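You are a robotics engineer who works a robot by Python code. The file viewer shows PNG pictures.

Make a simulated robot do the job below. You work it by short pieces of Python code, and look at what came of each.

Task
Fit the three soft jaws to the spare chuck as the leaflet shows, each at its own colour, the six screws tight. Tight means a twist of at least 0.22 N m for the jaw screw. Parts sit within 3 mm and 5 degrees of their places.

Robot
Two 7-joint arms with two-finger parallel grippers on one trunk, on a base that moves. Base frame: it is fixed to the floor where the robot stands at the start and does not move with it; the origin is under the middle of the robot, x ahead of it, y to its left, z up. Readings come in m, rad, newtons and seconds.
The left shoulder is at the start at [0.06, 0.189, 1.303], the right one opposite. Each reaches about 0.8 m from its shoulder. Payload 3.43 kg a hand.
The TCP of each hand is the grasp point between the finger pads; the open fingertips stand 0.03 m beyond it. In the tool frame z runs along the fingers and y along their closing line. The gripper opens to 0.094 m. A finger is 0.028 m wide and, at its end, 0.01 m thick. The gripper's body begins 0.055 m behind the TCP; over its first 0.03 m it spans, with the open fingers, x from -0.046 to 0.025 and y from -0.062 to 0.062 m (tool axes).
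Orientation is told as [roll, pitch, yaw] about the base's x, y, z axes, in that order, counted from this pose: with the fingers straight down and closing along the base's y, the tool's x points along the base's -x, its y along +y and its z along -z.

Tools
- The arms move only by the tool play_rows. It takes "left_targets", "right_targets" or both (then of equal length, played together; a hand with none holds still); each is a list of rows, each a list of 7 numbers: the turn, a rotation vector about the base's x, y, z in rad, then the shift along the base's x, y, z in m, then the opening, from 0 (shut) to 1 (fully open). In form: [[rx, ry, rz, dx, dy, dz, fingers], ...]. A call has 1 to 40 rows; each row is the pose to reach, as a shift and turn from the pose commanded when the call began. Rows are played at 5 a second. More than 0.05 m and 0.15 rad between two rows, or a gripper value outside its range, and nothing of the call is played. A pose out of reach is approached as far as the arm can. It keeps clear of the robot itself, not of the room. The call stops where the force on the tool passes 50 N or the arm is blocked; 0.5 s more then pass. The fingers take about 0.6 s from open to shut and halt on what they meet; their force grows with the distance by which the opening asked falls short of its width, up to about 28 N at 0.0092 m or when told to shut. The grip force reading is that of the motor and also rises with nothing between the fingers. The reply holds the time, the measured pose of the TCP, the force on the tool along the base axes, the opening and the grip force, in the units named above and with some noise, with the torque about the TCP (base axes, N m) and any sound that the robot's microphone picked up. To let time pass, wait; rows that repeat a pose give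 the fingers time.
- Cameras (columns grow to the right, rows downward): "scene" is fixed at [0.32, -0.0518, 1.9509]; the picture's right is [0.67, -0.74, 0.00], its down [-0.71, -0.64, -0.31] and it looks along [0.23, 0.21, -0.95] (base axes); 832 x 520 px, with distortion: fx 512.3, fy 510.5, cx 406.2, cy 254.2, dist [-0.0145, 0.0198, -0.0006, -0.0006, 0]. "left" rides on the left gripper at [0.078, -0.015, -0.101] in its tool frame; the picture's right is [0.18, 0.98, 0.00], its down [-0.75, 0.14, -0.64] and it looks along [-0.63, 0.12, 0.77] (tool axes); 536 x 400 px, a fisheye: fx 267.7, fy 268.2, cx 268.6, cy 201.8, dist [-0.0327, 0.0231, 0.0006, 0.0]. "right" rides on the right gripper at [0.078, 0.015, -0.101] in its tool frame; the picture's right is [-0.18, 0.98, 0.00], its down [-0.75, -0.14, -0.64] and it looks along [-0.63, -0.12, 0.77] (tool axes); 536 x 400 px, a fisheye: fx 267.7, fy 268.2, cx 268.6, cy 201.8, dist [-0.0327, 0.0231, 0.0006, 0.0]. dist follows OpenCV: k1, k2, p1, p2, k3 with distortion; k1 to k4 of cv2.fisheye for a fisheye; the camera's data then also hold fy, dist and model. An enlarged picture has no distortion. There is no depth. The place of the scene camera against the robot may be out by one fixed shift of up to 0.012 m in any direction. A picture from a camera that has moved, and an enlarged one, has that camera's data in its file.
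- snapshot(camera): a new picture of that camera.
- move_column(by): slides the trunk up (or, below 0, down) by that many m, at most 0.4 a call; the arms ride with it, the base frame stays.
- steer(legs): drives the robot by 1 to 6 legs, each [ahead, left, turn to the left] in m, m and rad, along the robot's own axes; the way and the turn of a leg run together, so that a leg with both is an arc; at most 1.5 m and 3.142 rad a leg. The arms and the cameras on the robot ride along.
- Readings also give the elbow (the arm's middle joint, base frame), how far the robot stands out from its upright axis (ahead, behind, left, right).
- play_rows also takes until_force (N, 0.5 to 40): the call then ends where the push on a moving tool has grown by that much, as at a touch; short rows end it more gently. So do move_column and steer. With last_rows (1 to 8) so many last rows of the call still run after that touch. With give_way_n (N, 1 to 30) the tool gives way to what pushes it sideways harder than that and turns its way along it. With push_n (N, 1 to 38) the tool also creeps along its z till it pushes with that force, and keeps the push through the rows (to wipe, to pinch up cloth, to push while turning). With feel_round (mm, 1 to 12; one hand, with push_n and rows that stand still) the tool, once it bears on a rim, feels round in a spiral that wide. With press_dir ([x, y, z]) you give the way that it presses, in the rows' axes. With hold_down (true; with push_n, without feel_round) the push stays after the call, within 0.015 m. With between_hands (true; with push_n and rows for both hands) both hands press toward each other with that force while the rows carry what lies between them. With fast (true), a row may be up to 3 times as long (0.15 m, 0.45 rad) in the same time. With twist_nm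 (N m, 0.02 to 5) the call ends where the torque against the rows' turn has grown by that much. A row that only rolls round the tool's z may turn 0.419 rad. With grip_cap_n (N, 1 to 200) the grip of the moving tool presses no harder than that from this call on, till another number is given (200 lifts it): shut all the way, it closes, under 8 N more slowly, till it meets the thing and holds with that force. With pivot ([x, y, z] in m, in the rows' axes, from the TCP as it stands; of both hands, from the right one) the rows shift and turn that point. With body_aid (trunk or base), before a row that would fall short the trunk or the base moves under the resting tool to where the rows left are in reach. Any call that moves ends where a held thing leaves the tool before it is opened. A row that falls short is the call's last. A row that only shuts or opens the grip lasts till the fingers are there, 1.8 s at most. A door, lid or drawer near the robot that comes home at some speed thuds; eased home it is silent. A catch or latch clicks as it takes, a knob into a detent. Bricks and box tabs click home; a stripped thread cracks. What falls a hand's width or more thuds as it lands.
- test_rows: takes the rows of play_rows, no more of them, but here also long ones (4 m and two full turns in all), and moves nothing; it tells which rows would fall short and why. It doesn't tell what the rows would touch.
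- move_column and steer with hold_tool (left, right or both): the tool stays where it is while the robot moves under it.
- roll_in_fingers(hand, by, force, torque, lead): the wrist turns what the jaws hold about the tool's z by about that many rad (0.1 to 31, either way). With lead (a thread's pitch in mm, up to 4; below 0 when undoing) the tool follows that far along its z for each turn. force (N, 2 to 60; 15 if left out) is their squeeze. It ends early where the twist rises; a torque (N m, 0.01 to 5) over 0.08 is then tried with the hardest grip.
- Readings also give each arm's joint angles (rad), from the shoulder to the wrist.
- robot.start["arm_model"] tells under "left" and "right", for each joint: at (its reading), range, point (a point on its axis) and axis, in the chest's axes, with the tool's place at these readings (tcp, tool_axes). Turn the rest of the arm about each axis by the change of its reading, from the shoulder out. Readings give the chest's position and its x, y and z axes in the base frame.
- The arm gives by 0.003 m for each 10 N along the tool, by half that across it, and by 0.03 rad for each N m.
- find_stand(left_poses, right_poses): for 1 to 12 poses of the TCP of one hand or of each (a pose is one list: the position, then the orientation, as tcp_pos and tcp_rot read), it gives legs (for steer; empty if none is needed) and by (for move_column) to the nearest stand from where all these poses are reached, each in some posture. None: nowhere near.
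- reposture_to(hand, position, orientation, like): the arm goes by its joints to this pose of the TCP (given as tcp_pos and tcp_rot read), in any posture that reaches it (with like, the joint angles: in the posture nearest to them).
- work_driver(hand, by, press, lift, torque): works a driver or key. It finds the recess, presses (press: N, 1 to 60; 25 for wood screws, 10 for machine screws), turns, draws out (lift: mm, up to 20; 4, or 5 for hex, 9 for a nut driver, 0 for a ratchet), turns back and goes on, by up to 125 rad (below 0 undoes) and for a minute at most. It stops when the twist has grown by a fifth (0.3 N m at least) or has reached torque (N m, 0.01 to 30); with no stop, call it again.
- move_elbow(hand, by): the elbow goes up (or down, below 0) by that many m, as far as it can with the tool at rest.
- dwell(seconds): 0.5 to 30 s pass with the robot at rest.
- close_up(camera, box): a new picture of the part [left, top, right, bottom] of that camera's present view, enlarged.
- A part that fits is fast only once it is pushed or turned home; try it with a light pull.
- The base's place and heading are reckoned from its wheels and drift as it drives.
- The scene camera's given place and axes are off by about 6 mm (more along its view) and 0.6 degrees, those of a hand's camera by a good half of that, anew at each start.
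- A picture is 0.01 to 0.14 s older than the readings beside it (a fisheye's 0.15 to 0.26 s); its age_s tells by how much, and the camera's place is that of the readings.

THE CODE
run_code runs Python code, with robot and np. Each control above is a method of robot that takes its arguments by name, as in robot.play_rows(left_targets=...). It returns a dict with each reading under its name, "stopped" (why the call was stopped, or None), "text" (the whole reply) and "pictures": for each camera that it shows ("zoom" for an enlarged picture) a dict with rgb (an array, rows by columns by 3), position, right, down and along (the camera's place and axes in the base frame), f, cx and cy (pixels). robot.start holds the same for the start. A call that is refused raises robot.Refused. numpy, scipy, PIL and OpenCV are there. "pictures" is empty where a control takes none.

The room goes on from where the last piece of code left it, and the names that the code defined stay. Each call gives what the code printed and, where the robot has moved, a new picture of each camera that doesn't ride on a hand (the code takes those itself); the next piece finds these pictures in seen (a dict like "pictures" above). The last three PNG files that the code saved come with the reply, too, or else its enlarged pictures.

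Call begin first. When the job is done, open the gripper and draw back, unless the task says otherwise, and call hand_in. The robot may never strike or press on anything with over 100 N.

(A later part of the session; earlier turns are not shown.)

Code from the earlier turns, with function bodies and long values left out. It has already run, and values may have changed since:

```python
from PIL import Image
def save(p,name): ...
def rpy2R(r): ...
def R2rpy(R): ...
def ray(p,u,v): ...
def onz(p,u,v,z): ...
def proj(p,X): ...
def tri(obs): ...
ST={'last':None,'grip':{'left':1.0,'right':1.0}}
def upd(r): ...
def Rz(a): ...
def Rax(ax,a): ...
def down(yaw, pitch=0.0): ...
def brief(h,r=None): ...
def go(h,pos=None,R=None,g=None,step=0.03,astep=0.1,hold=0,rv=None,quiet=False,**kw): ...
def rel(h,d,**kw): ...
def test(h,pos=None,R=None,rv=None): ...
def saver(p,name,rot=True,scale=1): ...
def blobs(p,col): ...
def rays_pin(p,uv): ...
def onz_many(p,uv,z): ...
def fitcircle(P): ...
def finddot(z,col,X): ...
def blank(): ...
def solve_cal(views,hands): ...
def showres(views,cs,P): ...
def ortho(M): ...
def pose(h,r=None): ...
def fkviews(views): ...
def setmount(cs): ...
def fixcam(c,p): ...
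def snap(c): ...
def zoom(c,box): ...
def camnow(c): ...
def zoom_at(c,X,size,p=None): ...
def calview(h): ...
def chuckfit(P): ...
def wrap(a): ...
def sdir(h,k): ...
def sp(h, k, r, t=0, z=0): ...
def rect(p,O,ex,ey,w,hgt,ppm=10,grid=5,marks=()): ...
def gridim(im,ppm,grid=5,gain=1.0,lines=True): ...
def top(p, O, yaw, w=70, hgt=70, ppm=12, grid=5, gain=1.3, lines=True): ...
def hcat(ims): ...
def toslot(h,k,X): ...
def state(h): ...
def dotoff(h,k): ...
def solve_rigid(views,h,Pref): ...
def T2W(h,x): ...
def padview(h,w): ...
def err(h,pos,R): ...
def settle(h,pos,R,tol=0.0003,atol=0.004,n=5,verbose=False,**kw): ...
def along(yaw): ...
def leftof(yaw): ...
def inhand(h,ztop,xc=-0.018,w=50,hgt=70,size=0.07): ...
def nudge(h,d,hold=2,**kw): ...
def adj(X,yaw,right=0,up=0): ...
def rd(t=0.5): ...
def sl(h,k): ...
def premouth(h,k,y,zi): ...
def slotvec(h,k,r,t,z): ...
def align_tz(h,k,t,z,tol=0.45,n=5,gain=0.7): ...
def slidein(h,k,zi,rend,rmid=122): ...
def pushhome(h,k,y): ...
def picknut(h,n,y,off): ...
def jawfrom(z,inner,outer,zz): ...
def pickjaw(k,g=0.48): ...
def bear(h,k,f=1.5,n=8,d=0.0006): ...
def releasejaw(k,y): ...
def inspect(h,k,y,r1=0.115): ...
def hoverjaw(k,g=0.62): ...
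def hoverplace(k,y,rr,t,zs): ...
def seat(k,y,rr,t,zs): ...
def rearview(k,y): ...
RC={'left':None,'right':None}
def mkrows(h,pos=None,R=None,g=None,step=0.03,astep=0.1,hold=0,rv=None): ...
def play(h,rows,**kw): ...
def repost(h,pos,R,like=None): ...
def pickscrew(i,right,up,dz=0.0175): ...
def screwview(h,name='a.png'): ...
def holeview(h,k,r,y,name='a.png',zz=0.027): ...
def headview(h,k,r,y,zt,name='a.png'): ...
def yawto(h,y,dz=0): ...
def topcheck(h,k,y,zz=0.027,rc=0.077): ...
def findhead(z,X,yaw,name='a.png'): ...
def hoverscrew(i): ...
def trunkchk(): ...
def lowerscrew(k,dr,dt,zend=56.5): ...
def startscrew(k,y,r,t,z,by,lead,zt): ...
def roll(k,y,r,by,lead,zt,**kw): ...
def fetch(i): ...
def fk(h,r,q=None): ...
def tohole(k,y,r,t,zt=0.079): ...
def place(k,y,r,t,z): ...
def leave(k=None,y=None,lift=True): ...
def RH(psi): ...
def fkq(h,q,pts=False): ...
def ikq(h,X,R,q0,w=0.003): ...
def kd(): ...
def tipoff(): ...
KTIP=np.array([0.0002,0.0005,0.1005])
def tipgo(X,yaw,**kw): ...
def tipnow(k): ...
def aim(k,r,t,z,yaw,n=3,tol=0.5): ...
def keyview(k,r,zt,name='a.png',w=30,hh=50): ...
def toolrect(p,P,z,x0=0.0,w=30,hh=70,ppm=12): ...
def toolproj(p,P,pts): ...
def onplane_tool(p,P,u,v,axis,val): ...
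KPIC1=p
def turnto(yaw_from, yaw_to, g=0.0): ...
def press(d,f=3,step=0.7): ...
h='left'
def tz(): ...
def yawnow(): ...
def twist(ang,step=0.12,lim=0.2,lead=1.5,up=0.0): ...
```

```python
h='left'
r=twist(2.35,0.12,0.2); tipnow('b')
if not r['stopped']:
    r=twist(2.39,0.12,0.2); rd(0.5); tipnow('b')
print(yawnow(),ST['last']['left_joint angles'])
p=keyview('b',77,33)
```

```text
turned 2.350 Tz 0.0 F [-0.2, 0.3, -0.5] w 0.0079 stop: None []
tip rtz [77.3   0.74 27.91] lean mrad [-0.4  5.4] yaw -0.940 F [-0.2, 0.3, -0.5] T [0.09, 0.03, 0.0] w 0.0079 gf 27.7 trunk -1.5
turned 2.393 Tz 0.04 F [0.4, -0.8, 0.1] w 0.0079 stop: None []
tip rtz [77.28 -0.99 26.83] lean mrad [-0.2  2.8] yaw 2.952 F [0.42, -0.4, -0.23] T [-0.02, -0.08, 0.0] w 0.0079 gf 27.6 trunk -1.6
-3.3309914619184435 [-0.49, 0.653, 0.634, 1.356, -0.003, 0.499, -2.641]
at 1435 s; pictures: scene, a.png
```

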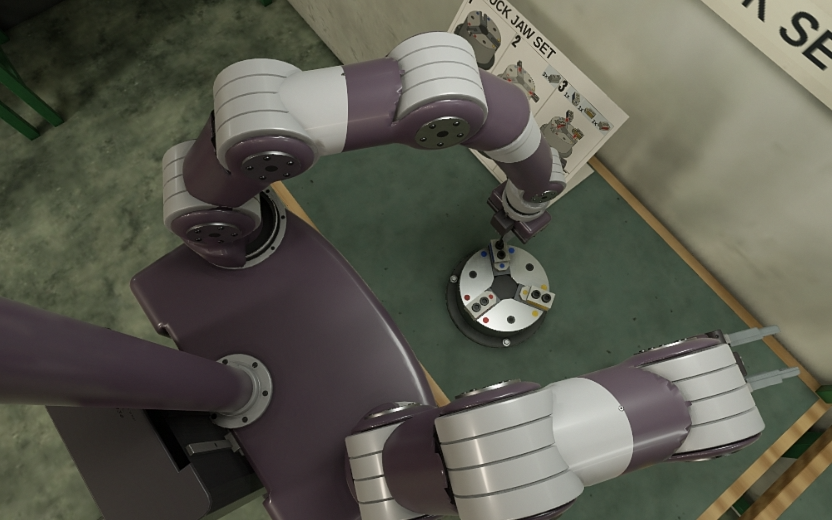

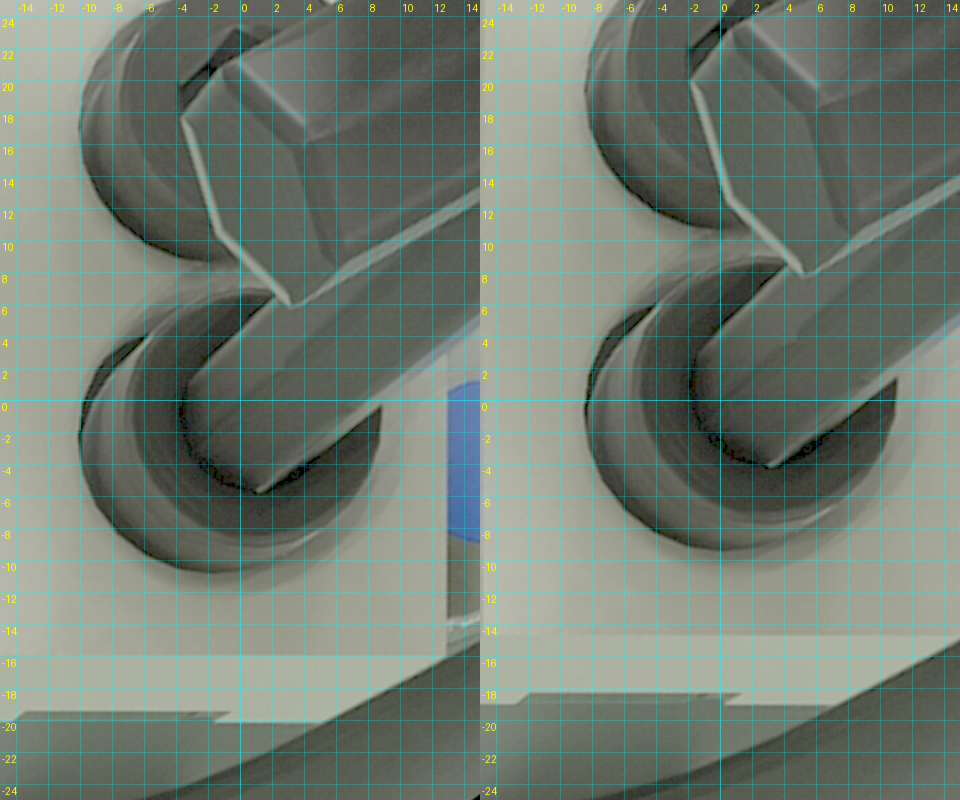

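```python
h='left'
def insert(k,r,t,ztop,yaw):
    aim(k,r,t,ztop+2,yaw,tol=0.6)
    rr=press(11,3,0.6); print('  press:',rr['stopped']); rd(0.5); s=tipnow(k)
    return s
def liftout(dz=11):
    r=play('left',[[0,0,0,0,0,dz*1e-3*i/6,0.0] for i in range(1,7)],until_force=8); 
    if r['stopped']: print('LIFT STOP',r['stopped'])
    return r
def restroke(k,ztop,ymax=2.0):
    s=toslot('left',k,T2W('left',KTIP)); y=yawnow()
    liftout(); n=np.floor((ymax-y)/(np.pi/3)); y2=y+n*np.pi/3
    turnto(y,y2)
    return insert(k,s[0],s[1],ztop,y2)
s=restroke('b',34)
print(s)
p=keyview('b',77,33)
```

```text
tip rtz [77.01 -1.22 35.87] lean mrad [-2.6  2.8] yaw 1.908 F [-0.04, 0.02, -0.12] T [0.0, -0.02, -0.03] w 0.0079 gf 27.6 trunk -1.6
  press: stopped in row 9 (left hand): the force on the tool changed by as much as was asked; the commanded pose now lies on the row's line, as far along as the tool got
tip rtz [76.58 -0.92 33.07] lean mrad [-1.8  2.3] yaw 1.908 F [0.14, -0.02, -0.22] T [-0.02, 0.03, 0.0] w 0.0079 gf 28.3 trunk -1.6
[76.5835 -0.9165 33.0747]
at 1451 s; pictures: scene, a.png
```

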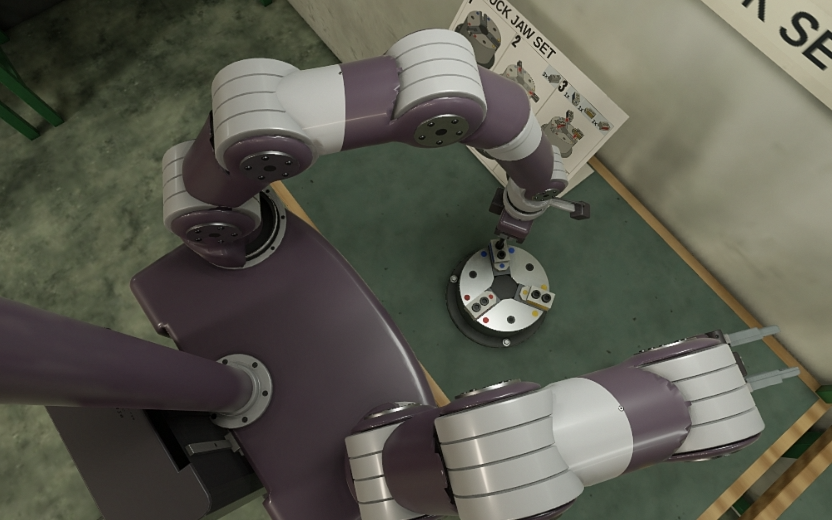

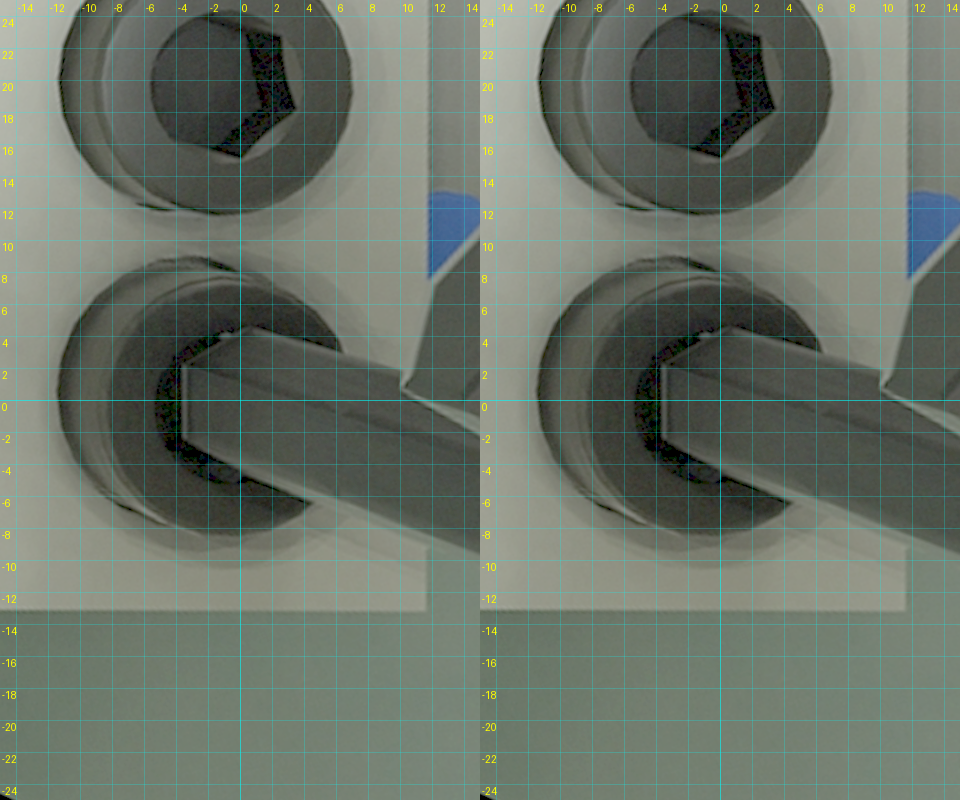

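```python
h='left'
def insert(k,r,t,ztop,yaw,tries=((0,0),(0,0.7),(0.7,0),(0,-0.7),(-0.7,0))):
    for dr,dt in tries:
        aim(k,r+dr,t+dt,ztop+2,yaw,tol=0.45)
        rr=press(11,3,0.6); rd(0.5); s=tipnow(k)
        if s[2]<ztop-3.5: print('  IN'); return s
        print('  not in')
    return None
s=insert('b',77.2,0.4,33.2,1.908)
if s is not None:
    r=twist(2.6,0.1,0.15,up=0.5); tipnow('b')
    if not r['stopped']:
        r=twist(2.636,0.1,0.15); tipnow('b')
    rd(0.5); tipnow('b')
print(yawnow())
```

```text
tip rtz [76.73  0.46 34.6 ] lean mrad [ 3.8 -3.6] yaw 1.907 F [-0.26, -0.21, -0.57] T [-0.02, -0.01, 0.03] w 0.0079 gf 27.8 trunk -1.6
tip rtz [76.37  0.27 30.62] lean mrad [ 2.2 -2.4] yaw 1.908 F [-0.26, 0.4, -0.2] T [0.04, 0.03, -0.02] w 0.0079 gf 27.5 trunk -0.6
  not in
tip rtz [77.39  0.79 34.48] lean mrad [-5.1  6.2] yaw 1.907 F [-0.19, -0.26, -0.63] T [0.02, -0.01, 0.03] w 0.0079 gf 27.7 trunk -0.6
tip rtz [77.43  2.22 32.26] lean mrad [-2.   3.6] yaw 1.907 F [0.06, -0.15, -0.41] T [0.01, 0.01, 0.05] w 0.0079 gf 28.4 trunk -0.6
  not in
tip rtz [77.93  0.05 34.83] lean mrad [0.4 0.3] yaw 1.908 F [-0.15, -0.01, -0.09] T [0.05, 0.01, 0.0] w 0.0079 gf 28.0 trunk -0.6
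tip rtz [77.9   0.02 31.92] lean mrad [ 1.3 -0.3] yaw 1.908 F [-0.1, 0.18, 0.09] T [-0.03, 0.03, 0.0] w 0.0079 gf 27.4 trunk -0.6
  not in
tip rtz [77.06 -0.48 34.99] lean mrad [ 2.1 -1. ] yaw 1.909 F [0.29, 0.13, -0.47] T [0.01, 0.01, 0.02] w 0.0079 gf 28.3 trunk -0.6
tip rtz [77.55  0.8  26.11] lean mrad [ 4.3 -4.7] yaw 1.908 F [-0.37, 0.85, -0.57] T [0.08, -0.04, 0.04] w 0.0079 gf 28.3 trunk -0.6
  IN
turned 2.605 Tz -0.01 F [0.5, -0.1, -0.4] w 0.0079 stop: None []
tip rtz [77.63  0.12 25.49] lean mrad [-3.   8.8] yaw -0.697 F [0.5, -0.1, -0.4] T [0.0, -0.1, -0.01] w 0.0079 gf 27.9 trunk -0.5
turned 2.631 Tz 0.0 F [1.2, -1.3, -0.9] w 0.0079 stop: None []
tip rtz [79.07 -1.51 24.65] lean mrad [ 2.4 -5.2] yaw 2.955 F [1.2, -1.3, -0.9] T [-0.12, -0.02, 0.0] w 0.0079 gf 28.3 trunk -0.6
tip rtz [79.78 -0.02 25.68] lean mrad [12.5 -2.3] yaw 2.956 F [0.64, -0.1, -0.84] T [-0.08, -0.08, 0.01] w 0.0079 gf 27.3 trunk -0.6
-3.3269155621877897
at 1490 s; pictures: scene
```

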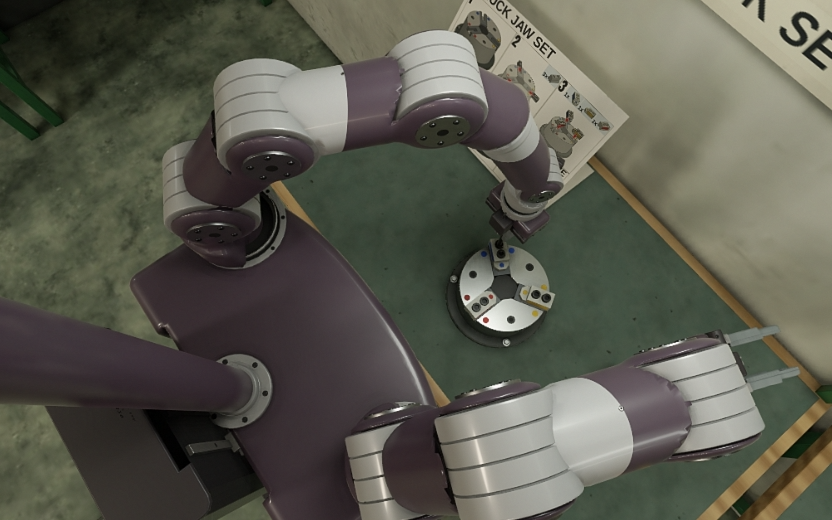

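```python
h='left'
p=keyview('b',77,32.5,'a.png',40,70)
d=slotvec(h,'b',-0.4,0,0)
for i in range(10):
    r=play(h,[[0,0,0,*d,0.0]]*3); 
    F=np.array(r['left_mean force']); Fr=F@slotvec(h,'b',1,0,0)*1e3
    s=toslot(h,'b',T2W(h,KTIP)); print(np.round(s,2),'Fr %.2f'%Fr,F)
    if Fr>1.5: break
p=keyview('b',77,32.5,'b.png',40,70)
```

```text
[78.32 -0.47 24.95] Fr 0.95 [0.83 0.54 0.09]
[77.64 -1.31 24.8 ] Fr 0.88 [ 0.76  0.51 -0.31]
[77.64 -1.31 24.8 ] Fr 0.64 [ 1.15 -0.15  0.  ]
[76.68  0.11 25.64] Fr 0.95 [ 1.27  0.16 -0.6 ]
[76.64 -0.43 24.95] Fr 0.43 [ 0.64  0.01 -0.53]
[76.57 -0.43 25.09] Fr 1.27 [1.04 0.78 0.13]
[76.5  -0.39 25.08] Fr 2.01 [ 1.44  1.41 -0.01]
at 1495 s; pictures: scene, a.png, b.png
```

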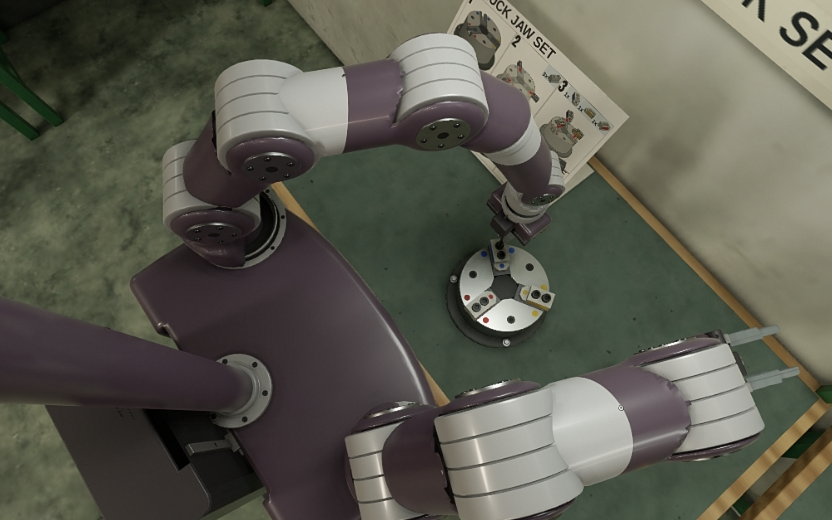

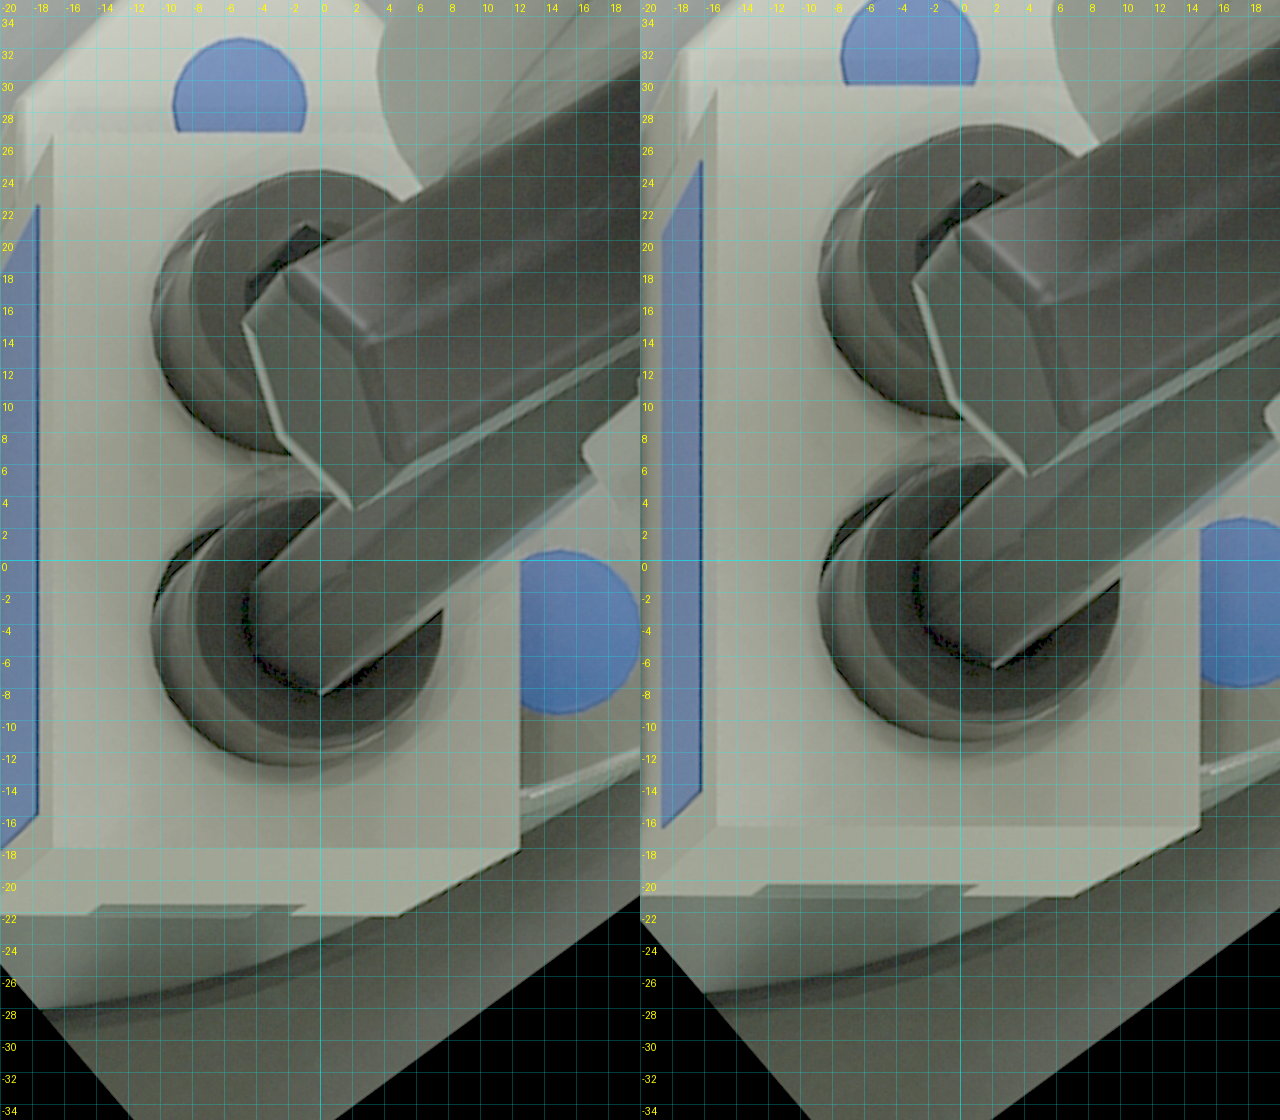

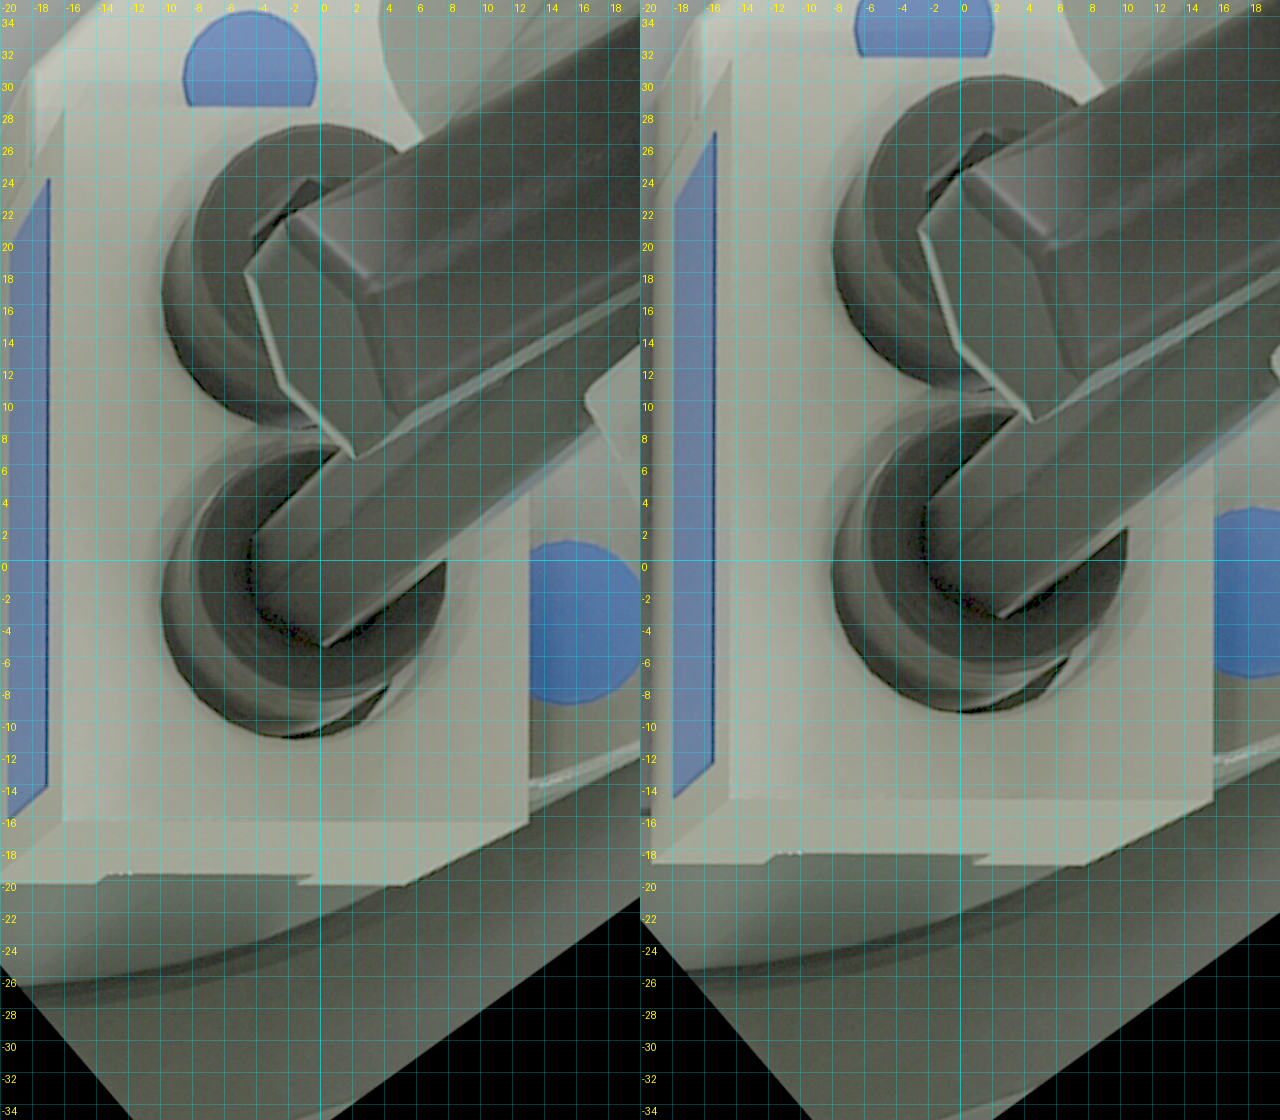

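```python
h='left'
def insert(k,r,t,ztop,yaw,tries=((0,0),(0,-0.7),(0,0.7),(0.7,0),(-0.7,0),(0,0))):
    for dr,dt in tries:
        aim(k,r+dr,t+dt,ztop+2,yaw,tol=0.45)
        rr=press(11,5,0.6); rd(0.5); s=tipnow(k)
        if ztop-4.5<=s[2]<ztop-1.0:
            rows=[[0,0,a,0,0,-0.0006*(i+1),0.0] for i,a in enumerate([0.03,0.06,0.03,0,-0.03,-0.06,-0.03,0,0,0])]
            play('left',rows,until_force=6); rd(0.5); s=tipnow(k)
        if s[2]<ztop-4.5: print('  IN'); return s
        print('  not in')
    return None
def radial(k):
    L=ST['last']; F=np.array(L.get('left_mean force',L['left_wrist_force']))
    return F@slotvec('left',k,1,0,0)*1e3, F@slotvec('left',k,0,1,0)*1e3
def pushin(k,f=1.3,n=8,up=0.0):
    for i in range(n):
        Fr,Ft=radial(k)
        d=slotvec('left',k,-0.45 if Fr<f else 0,np.clip(0.3*Ft,-0.4,0.4) if abs(Ft)>0.8 else 0,up if i==0 else 0)
        if np.linalg.norm(d)<1e-6: break
        r=play('left',[[0,0,0,*d,0.0]]*3)
    return tipnow(k)
y=yawnow(); liftout(); turnto(y,y+5*np.pi/3)
s=insert('b',77.2,0.0,32.3,y+5*np.pi/3)
if s is not None:
    pushin('b',up=0.5)
    for i in range(5):
        r=twist(1.04,0.06,0.15); rd(0.5); tipnow('b')
        if r['stopped']: break
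        pushin('b')
print(yawnow())
```

```text
tip rtz [77.09 -0.2  33.88] lean mrad [-3.1  5.2] yaw 1.912 F [0.19, -0.1, -0.3] T [-0.03, -0.02, -0.02] w 0.0079 gf 28.2 trunk -0.6
tip rtz [77.12  1.02 32.02] lean mrad [-0.9  3.4] yaw 1.914 F [-0.04, -0.61, -0.27] T [0.0, -0.01, 0.01] w 0.0079 gf 27.9 trunk -1.6
  not in
tip rtz [77.2  -0.56 33.84] lean mrad [-4.3 -5.7] yaw 1.905 F [0.0, -0.08, -0.16] T [-0.04, -0.01, 0.0] w 0.0079 gf 28.1 trunk -1.6
tip rtz [77.67 -0.48 31.89] lean mrad [-4.3 -5.7] yaw 1.904 F [0.05, -0.16, -0.3] T [0.03, 0.0, 0.0] w 0.0079 gf 28.3 trunk -1.6
  not in
tip rtz [77.13  0.   33.83] lean mrad [-0.9  3.3] yaw 1.904 F [-0.33, -0.03, -0.15] T [0.03, 0.01, 0.02] w 0.0079 gf 28.6 trunk -1.6
tip rtz [78.35 -0.01 31.6 ] lean mrad [0.6 2.1] yaw 1.905 F [-0.02, -0.26, 0.02] T [0.0, -0.05, 0.02] w 0.0079 gf 28.6 trunk -1.6
  not in
tip rtz [78.47 -0.2  33.39] lean mrad [-4.3 -5.7] yaw 1.913 F [-0.02, 0.27, 0.04] T [0.02, 0.0, 0.03] w 0.0079 gf 28.0 trunk -1.6
tip rtz [77.69  1.12 31.58] lean mrad [-3.5 -6.3] yaw 1.913 F [-0.26, 0.01, -0.11] T [0.02, -0.01, 0.02] w 0.0079 gf 27.9 trunk -1.6
  not in
tip rtz [76.17  0.05 36.  ] lean mrad [0.7 2.1] yaw 1.903 F [0.22, -0.26, -0.62] T [-0.01, 0.0, -0.01] w 0.0079 gf 28.0 trunk -1.6
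tip rtz [75.41  1.56 31.69] lean mrad [1.4 1.5] yaw 1.903 F [-0.19, 0.16, -0.02] T [0.03, 0.02, 0.01] w 0.0079 gf 27.4 trunk -1.6
  not in
tip rtz [77.69  0.05 32.89] lean mrad [-1.6 -2.3] yaw 1.907 F [0.01, 0.22, -0.25] T [0.03, 0.03, 0.02] w 0.0079 gf 28.1 trunk -1.6
tip rtz [77.74  0.9  31.93] lean mrad [-0.1 -3.5] yaw 1.907 F [0.22, 0.27, -0.2] T [0.01, 0.01, 0.0] w 0.0079 gf 27.5 trunk -1.6
  not in
1.9067800321263917
at 1541 s; pictures: scene
```

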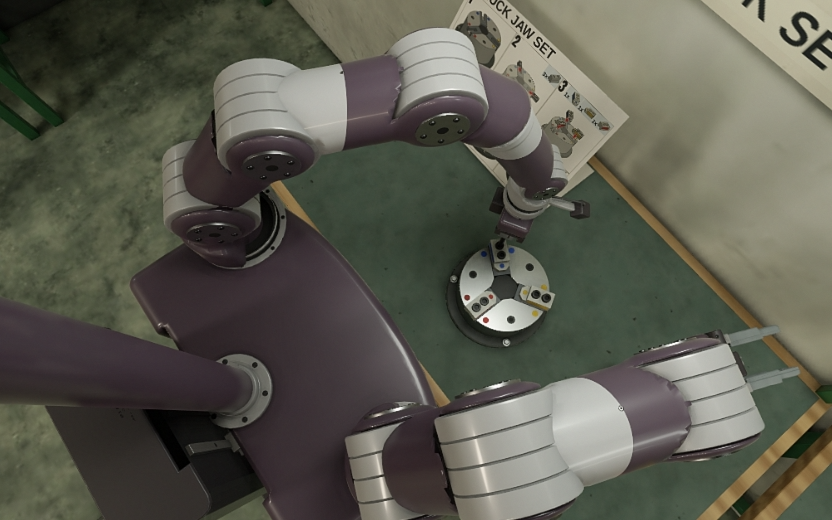

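```python
h='left'
r=play(h,[[0,0,0,0,0,0.002*i,0.0] for i in (1,2,3,3,3)]); rd(0.5); tipnow('b')
p=keyview('b',77,32,'a.png',30,50)
```

```text
tip rtz [77.67 -0.25 37.01] lean mrad [-1.6 -2.3] yaw 1.907 F [-0.06, -0.19, -0.33] T [-0.03, -0.02, -0.02] w 0.0079 gf 28.4 trunk -1.6
at 1543 s; pictures: scene, a.png
```

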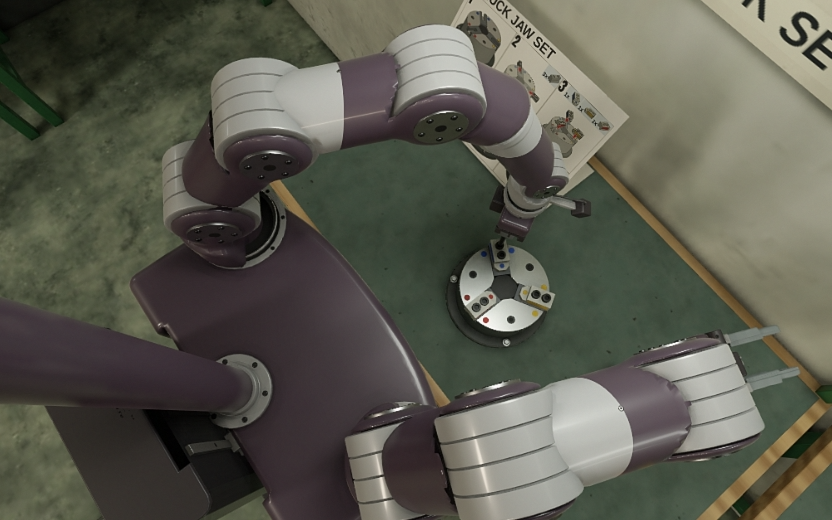

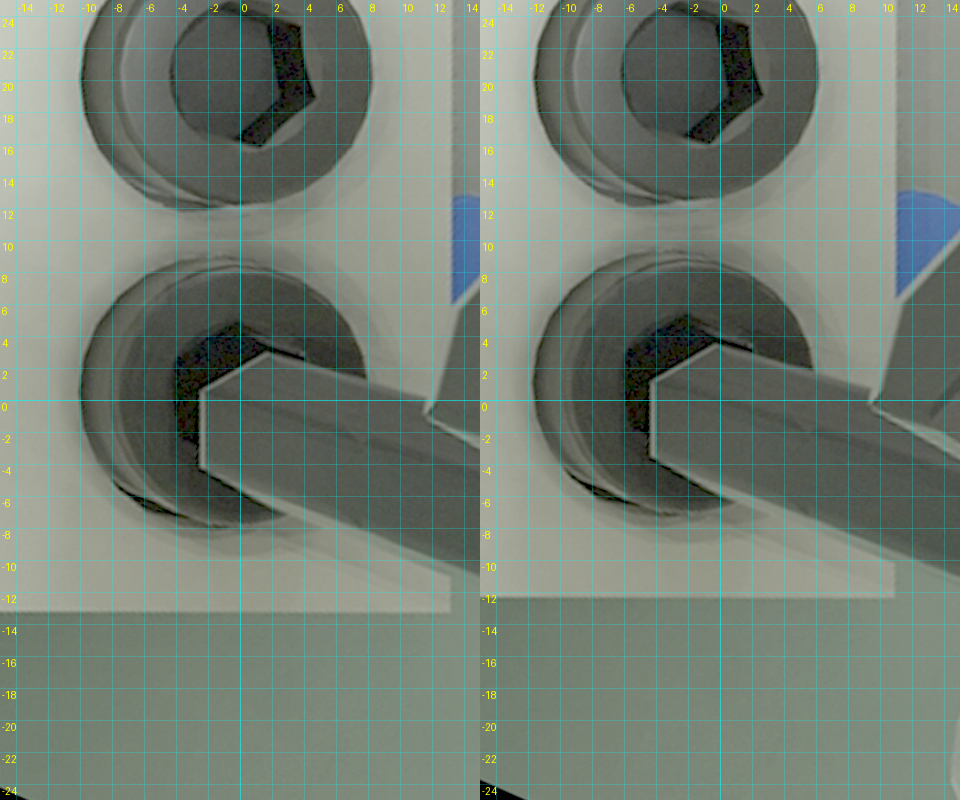

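```python
h='left'
def feelin(k,ztop,mm=2):
    rr=press(8,2,0.6); rd(0.5); s=tipnow(k)
    if s[2]<ztop-4.5: print('  IN directly'); return s
    r=upd(robot.play_rows(left_targets=[[0,0,0,0,0,0,0.0]]*3,push_n=8,feel_round=mm)); RC['left']=None
    print('  feel:',r['stopped'],[(kk,r[kk]) for kk in r if kk not in ('text','pictures','stopped','trunk travel left (down, up)','robot x, y, heading','stands out','chest position','chest axes') and not kk.startswith('right') and not kk.startswith('left')])
    rd(0.5); s=tipnow(k)
    if s[2]<ztop-4.5: print('  IN'); return s
    return None
nudge(h,slotvec(h,'b',-1.1,-0.2,0)); tipnow('b')
s=feelin('b',32.0)
```

```text
tip rtz [75.93 -1.31 36.48] lean mrad [-2.3 -1.7] yaw 1.907 F [-0.19, 0.33, -0.51] T [-0.01, 0.01, 0.01] w 0.0079 gf 28.1 trunk -1.6
tip rtz [77.19 -0.07 28.85] lean mrad [-1.  -1.6] yaw 1.907 F [-0.21, -0.06, -0.6] T [0.04, -0.01, -0.02] w 0.0079 gf 27.8 trunk -1.6
  feel: None [('time', 1564.4), ('the left tool went since the first touch', [-0.0015, -0.001, -0.0006])]
tip rtz [75.38  0.68 24.94] lean mrad [ 7.9 -4. ] yaw 1.887 F [2.17, 0.72, 8.65] T [0.08, -0.21, -0.01] w 0.0079 gf 28.3 trunk -1.5
  IN
at 1565 s; pictures: scene
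```

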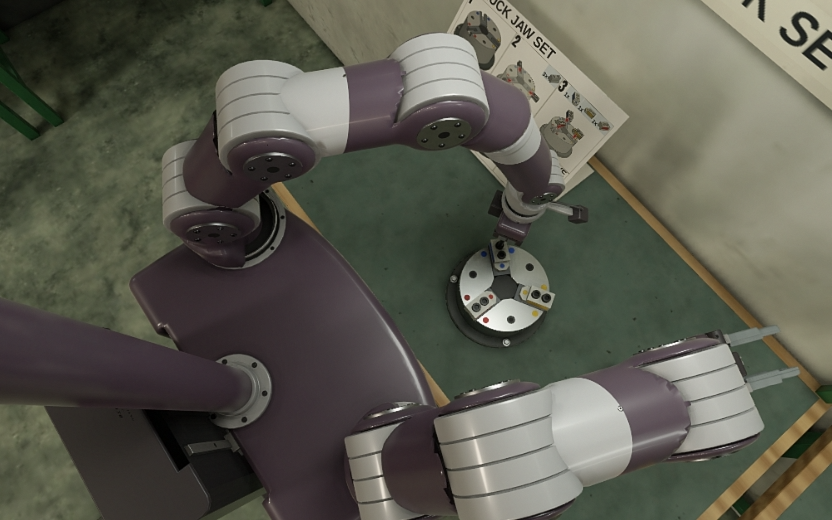

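```python
h='left'
def relax(k,fr=1.0,n=8):
    for i in range(n):
        L=ST['last']; F=np.array(L.get('left_mean force',L['left_wrist_force'])); Fr,Ft=radial(k)
        dr=np.clip(0.35*(Fr-fr),-0.5,0.6) if abs(Fr-fr)>0.55 else 0
        dt=np.clip(0.35*Ft,-0.6,0.6) if abs(Ft)>0.7 else 0
        dz=np.clip(0.3*F[2]+0.3,0,1.5) if F[2]>0.8 else 0
        d=slotvec('left',k,dr,dt,dz)
        if np.linalg.norm(d)<1e-6: break
        r=play('left',[[0,0,0,*d,0.0]]*3)
    return tipnow(k)
relax('b')
for i in range(5):
    r=twist(1.04,0.06,0.15); rd(0.5); tipnow('b')
    if r['stopped']: break
    relax('b')
print(yawnow())
```

```text
tip rtz [75.06 -0.35 24.88] lean mrad [ 2.  -1.1] yaw 1.910 F [0.81, 0.91, -0.76] T [0.09, -0.06, -0.03] w 0.0079 gf 28.2 trunk -1.6
turned 1.042 Tz 0.03 F [0.7, 1.1, -0.2] w 0.0079 stop: None []
tip rtz [75.17 -0.13 25.48] lean mrad [-4.   2.6] yaw 0.869 F [0.28, 0.61, 0.15] T [0.09, 0.01, -0.02] w 0.0079 gf 28.0 trunk -1.6
tip rtz [75.17 -0.13 25.48] lean mrad [-4.   2.6] yaw 0.869 F [0.28, 0.61, 0.15] T [0.09, 0.01, -0.02] w 0.0079 gf 28.0 trunk -1.6
turned 1.037 Tz 0.0 F [0.5, 0.9, -0.1] w 0.0079 stop: None []
tip rtz [76.12 -1.59 25.03] lean mrad [0.8 8.4] yaw -0.168 F [1.37, 1.07, -0.83] T [0.15, -0.12, 0.01] w 0.0079 gf 27.5 trunk -1.6
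tip rtz [75.8  -1.19 25.31] lean mrad [0.9 4.1] yaw -0.167 F [1.0, 0.67, -0.51] T [0.05, -0.14, 0.03] w 0.0079 gf 28.3 trunk -1.6
turned 1.046 Tz 0.05 F [0.9, 2.0, 0.8] w 0.0079 stop: None []
tip rtz [77.11 -1.07 25.39] lean mrad [ 5.8 14. ] yaw -1.216 F [1.34, 1.86, -0.58] T [0.22, -0.13, -0.01] w 0.0079 gf 28.5 trunk -1.6
tip rtz [77.16 -1.98 24.68] lean mrad [ 3. 11.] yaw -1.214 F [0.56, 0.66, -0.4] T [0.03, 0.0, 0.01] w 0.0079 gf 28.0 trunk -1.6
turned 1.030 Tz 0.11 F [0.6, -0.6, 0.6] w 0.0079 stop: stopped in row 18 (left hand): the torque grew by the amount asked; the commanded pose is now the measured one []
tip rtz [77.68  0.08 24.4 ] lean mrad [ 9.3 -2.9] yaw -2.244 F [1.35, -0.28, -0.5] T [-0.06, -0.03, 0.09] w 0.0079 gf 28.2 trunk -0.6
-2.2435673854768945
at 1594 s; pictures: scene
```

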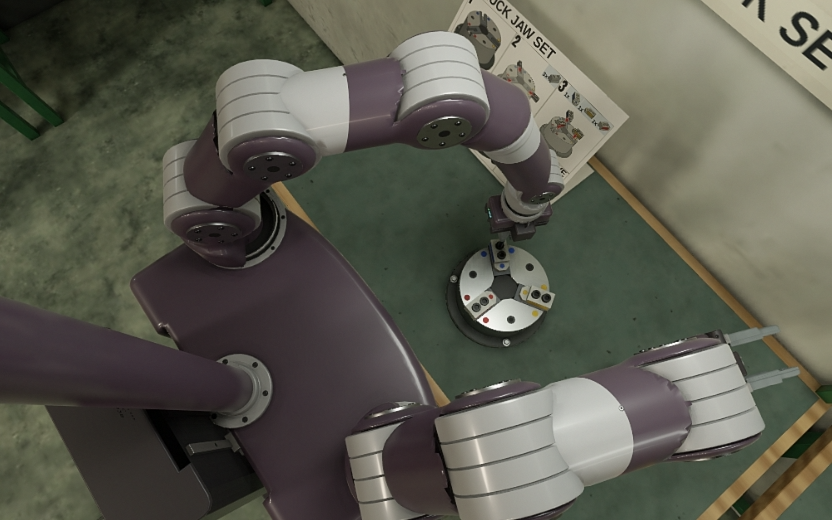

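```python
h='left'
def tighten(k,target=0.35,step=0.03,nmax=25):
    log=[]
    for i in range(nmax):
        if yawnow()<-3.55: print('wrist range used'); return False
        P,R=pose('left'); piv=R@KTIP
        rows=[[0,0,-step/2,0,0,0,0.0]]+[[0,0,-step,0,0,0,0.0]]*2
        r=upd(robot.play_rows(left_targets=rows,pivot=[float(x) for x in piv])); RC['left']=None
        t1=tz(); 
        if t1>target-0.08: rd(0.5); t=(t1+tz())/2
        else: t=t1
        L=ST['last']
        log.append((round(yawnow(),3),round(t,3),L['left_gripper_width']))
        snd=[l for l in r['text'].split('\n') if 'sound' in l.lower() or 'heard' in l.lower()]
        if snd: print(snd)
        if t>=target: print(log); tipnow(k); return True
    print(log); tipnow(k); return False
ok=tighten('b',0.35)
```

```text
[(np.float64(-2.269), 0.16, 0.0079), (np.float64(-2.303), 0.18, 0.0079), (np.float64(-2.324), 0.2, 0.0079), (np.float64(-2.354), 0.18, 0.0079), (np.float64(-2.389), 0.18, 0.0079), (np.float64(-2.419), 0.18, 0.0079), (np.float64(-2.452), 0.21, 0.0079), (np.float64(-2.48), 0.2, 0.0079), (np.float64(-2.509), 0.2, 0.0079), (np.float64(-2.537), 0.19, 0.0079), (np.float64(-2.567), 0.21, 0.0079), (np.float64(-2.593), 0.18, 0.008), (np.float64(-2.63), 0.23, 0.008), (np.float64(-2.659), 0.24, 0.0079), (np.float64(-2.691), 0.22, 0.008), (np.float64(-2.715), 0.22, 0.008), (np.float64(-2.75), 0.23, 0.008), (np.float64(-2.777), 0.25, 0.008), (np.float64(-2.809), 0.22, 0.008), (np.float64(-2.835), 0.21, 0.008), (np.float64(-2.866), 0.23, 0.008), (np.float64(-2.895), 0.26, 0.008), (np.float64(-2.93), 0.24, 0.008), (np.float64(-2.954), 0.25, 0.008), (np.float64(-2.989), 0.26, 0.008)]
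tip rtz [76.08  0.87 24.38] lean mrad [  3.6 -18.9] yaw -2.989 F [1.37, -4.26, -1.02] T [-0.31, 0.06, 0.23] w 0.008 gf 27.9 trunk -0.9
at 1613 s; pictures: scene
```

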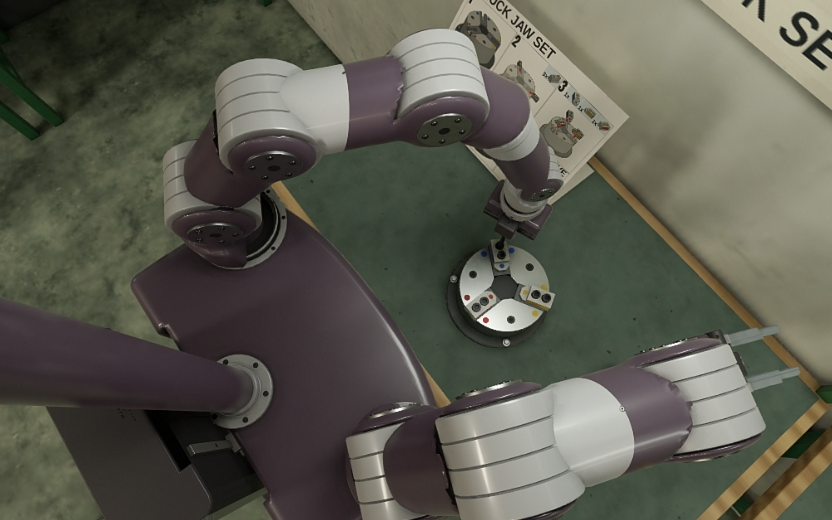

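```python
h='left'
r=play(h,[[0,0,0.02,0,0,0,0.0]]*3)
relax('b',fr=0.0)
p=keyview('b',77,31,'a.png',40,70)
X=T2W('left',KTIP); p=zoom_at('left',X,0.06)
a=Image.fromarray(np.clip(KPIC1['rgb']*2.5,0,255).astype('uint8')); b=Image.fromarray(np.clip(p['rgb']*2.5,0,255).astype('uint8'))
hcat([a,b]).save('b.png')
```

```text
tip rtz [76.77  1.15 24.36] lean mrad [-1.3 -8.3] yaw -2.974 F [0.13, -0.25, -0.12] T [-0.04, 0.02, 0.08] w 0.0079 gf 27.6 trunk -1.1
at 1615 s; pictures: scene, a.png, b.png
```

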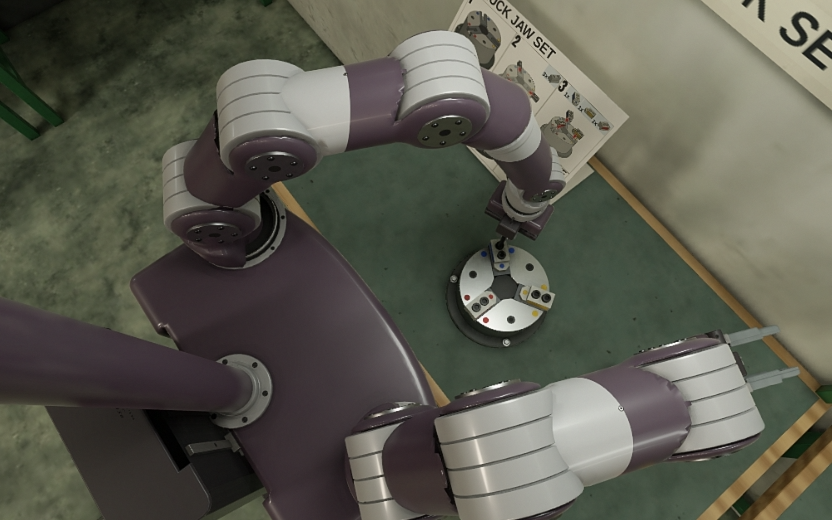

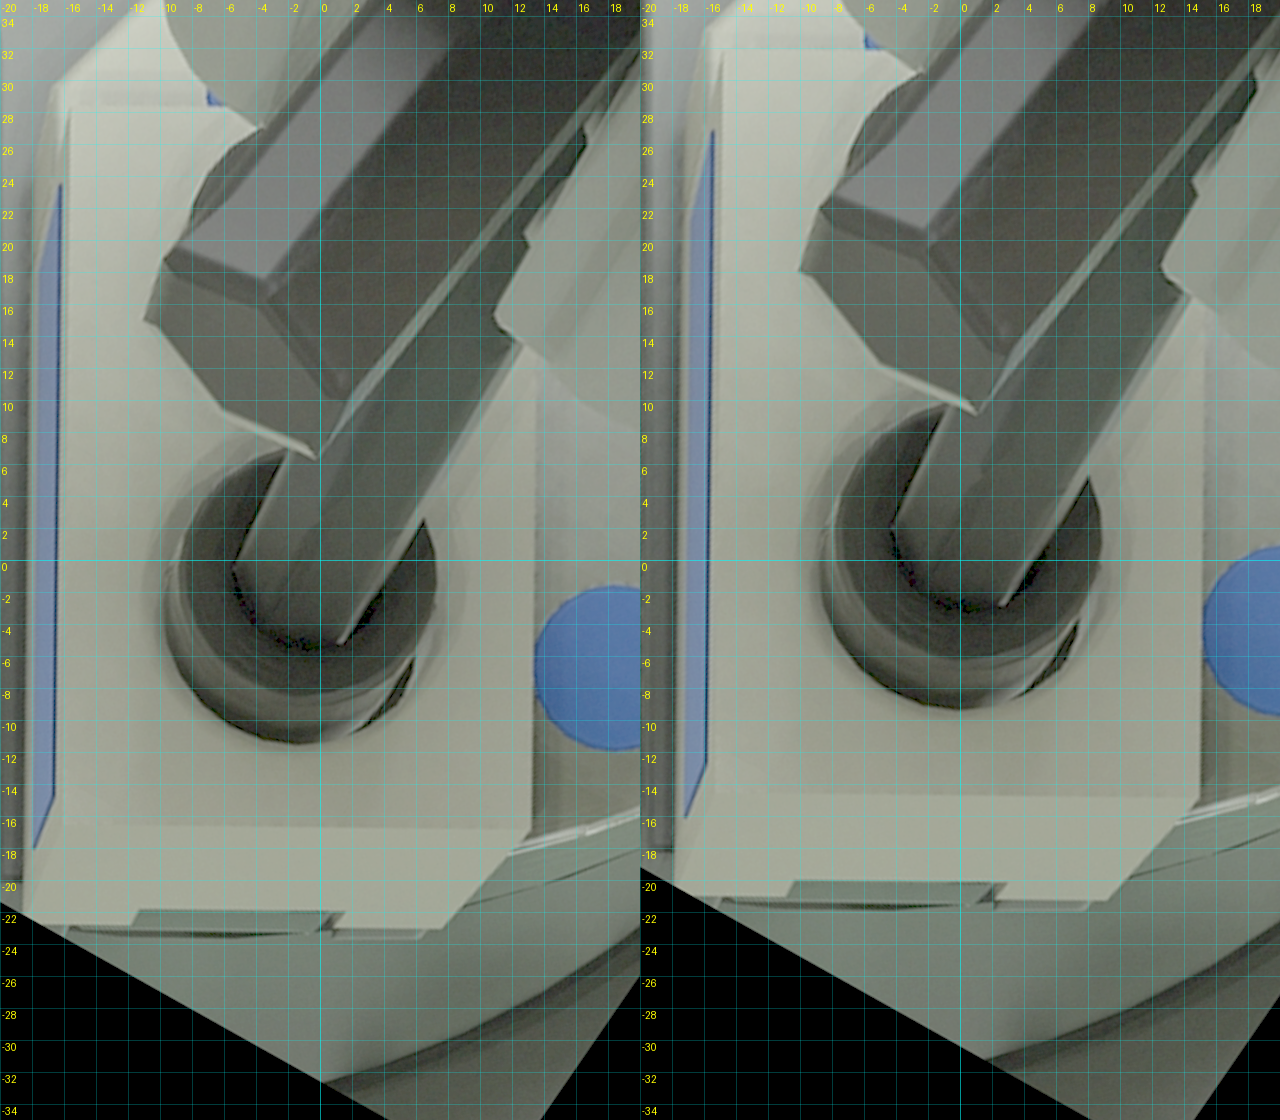

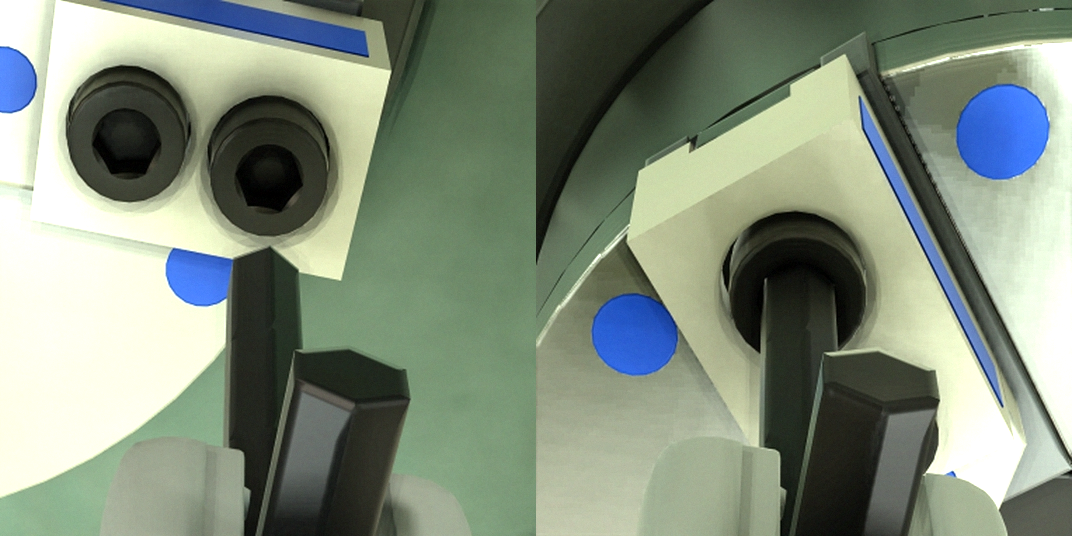

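```python
h='left'
def tzmean(n=3):
    v=[tz()]
    for i in range(n-1): rd(0.5); v.append(tz())
    return float(np.mean(v))
def relaxq(k,fr=0.0,n=6,tol=0.8):
    for i in range(n):
        L=ST['last']; F=np.array(L.get('left_mean force',L['left_wrist_force'])); Fr,Ft=radial(k)
        dr=np.clip(0.35*(Fr-fr),-0.5,0.7) if abs(Fr-fr)>tol else 0
        dt=np.clip(0.35*Ft,-0.7,0.7) if abs(Ft)>tol else 0
        dz=np.clip(0.3*F[2]+0.2,0,1.5) if F[2]>1.2 else 0
        d=slotvec('left',k,dr,dt,dz)
        if np.linalg.norm(d)<1e-6: break
        r=play('left',[[0,0,0,*d,0.0]]*3)
def tighten(k,target=0.34,nmax=14,fr=0.8,ymin=-3.6):
    t=0.0
    for i in range(nmax):
        room=yawnow()-ymin
        if room<0.06: print('wrist range used'); return False,t
        step=min(room,0.8 if t<0.1 else (0.5 if t<0.2 else 0.25))
        n=int(np.ceil(step/0.06)); P,R=pose('left'); piv=R@KTIP
        rows=[[0,0,-step*j/n,0,0,-1.5e-3*step*j/n/(2*np.pi)*(1 if t<0.05 else 0),0.0] for j in range(1,n+1)]; rows+=[rows[-1]]*2
        r=upd(robot.play_rows(left_targets=[[float(x) for x in w] for w in rows],pivot=[float(x) for x in piv],twist_nm=0.42)); RC['left']=None
        t=tzmean(3 if tz()>0.25 else 1); L=ST['last']; s=toslot('left',k,T2W('left',KTIP))
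        print('yaw %.2f Tz %.3f'%(yawnow(),t),'F',L.get('left_mean force'),'w',L['left_gripper_width'],'tip',np.round(s,1),r['stopped'] or '')
        snd=[l for l in r['text'].split('\n') if 'sound' in l.lower() or 'heard' in l.lower()]
        if snd: print(snd)
        if t>=target or r['stopped']: return t>=target,t
        relaxq(k,fr if t<0.12 else 0.0)
    return False,t
print(ST['last']['left_joint angles'])
ok,t=tighten('b',0.34,ymin=-3.62)
```

```text
[-0.485, 0.674, 0.6, 1.379, 0.017, 0.483, -2.307]
yaw -3.63 Tz 0.270 F [0.71, -1.26, -0.66] w 0.0079 tip [75.4  0.5 24.3] 
wrist range used
at 1622 s; pictures: scene
```

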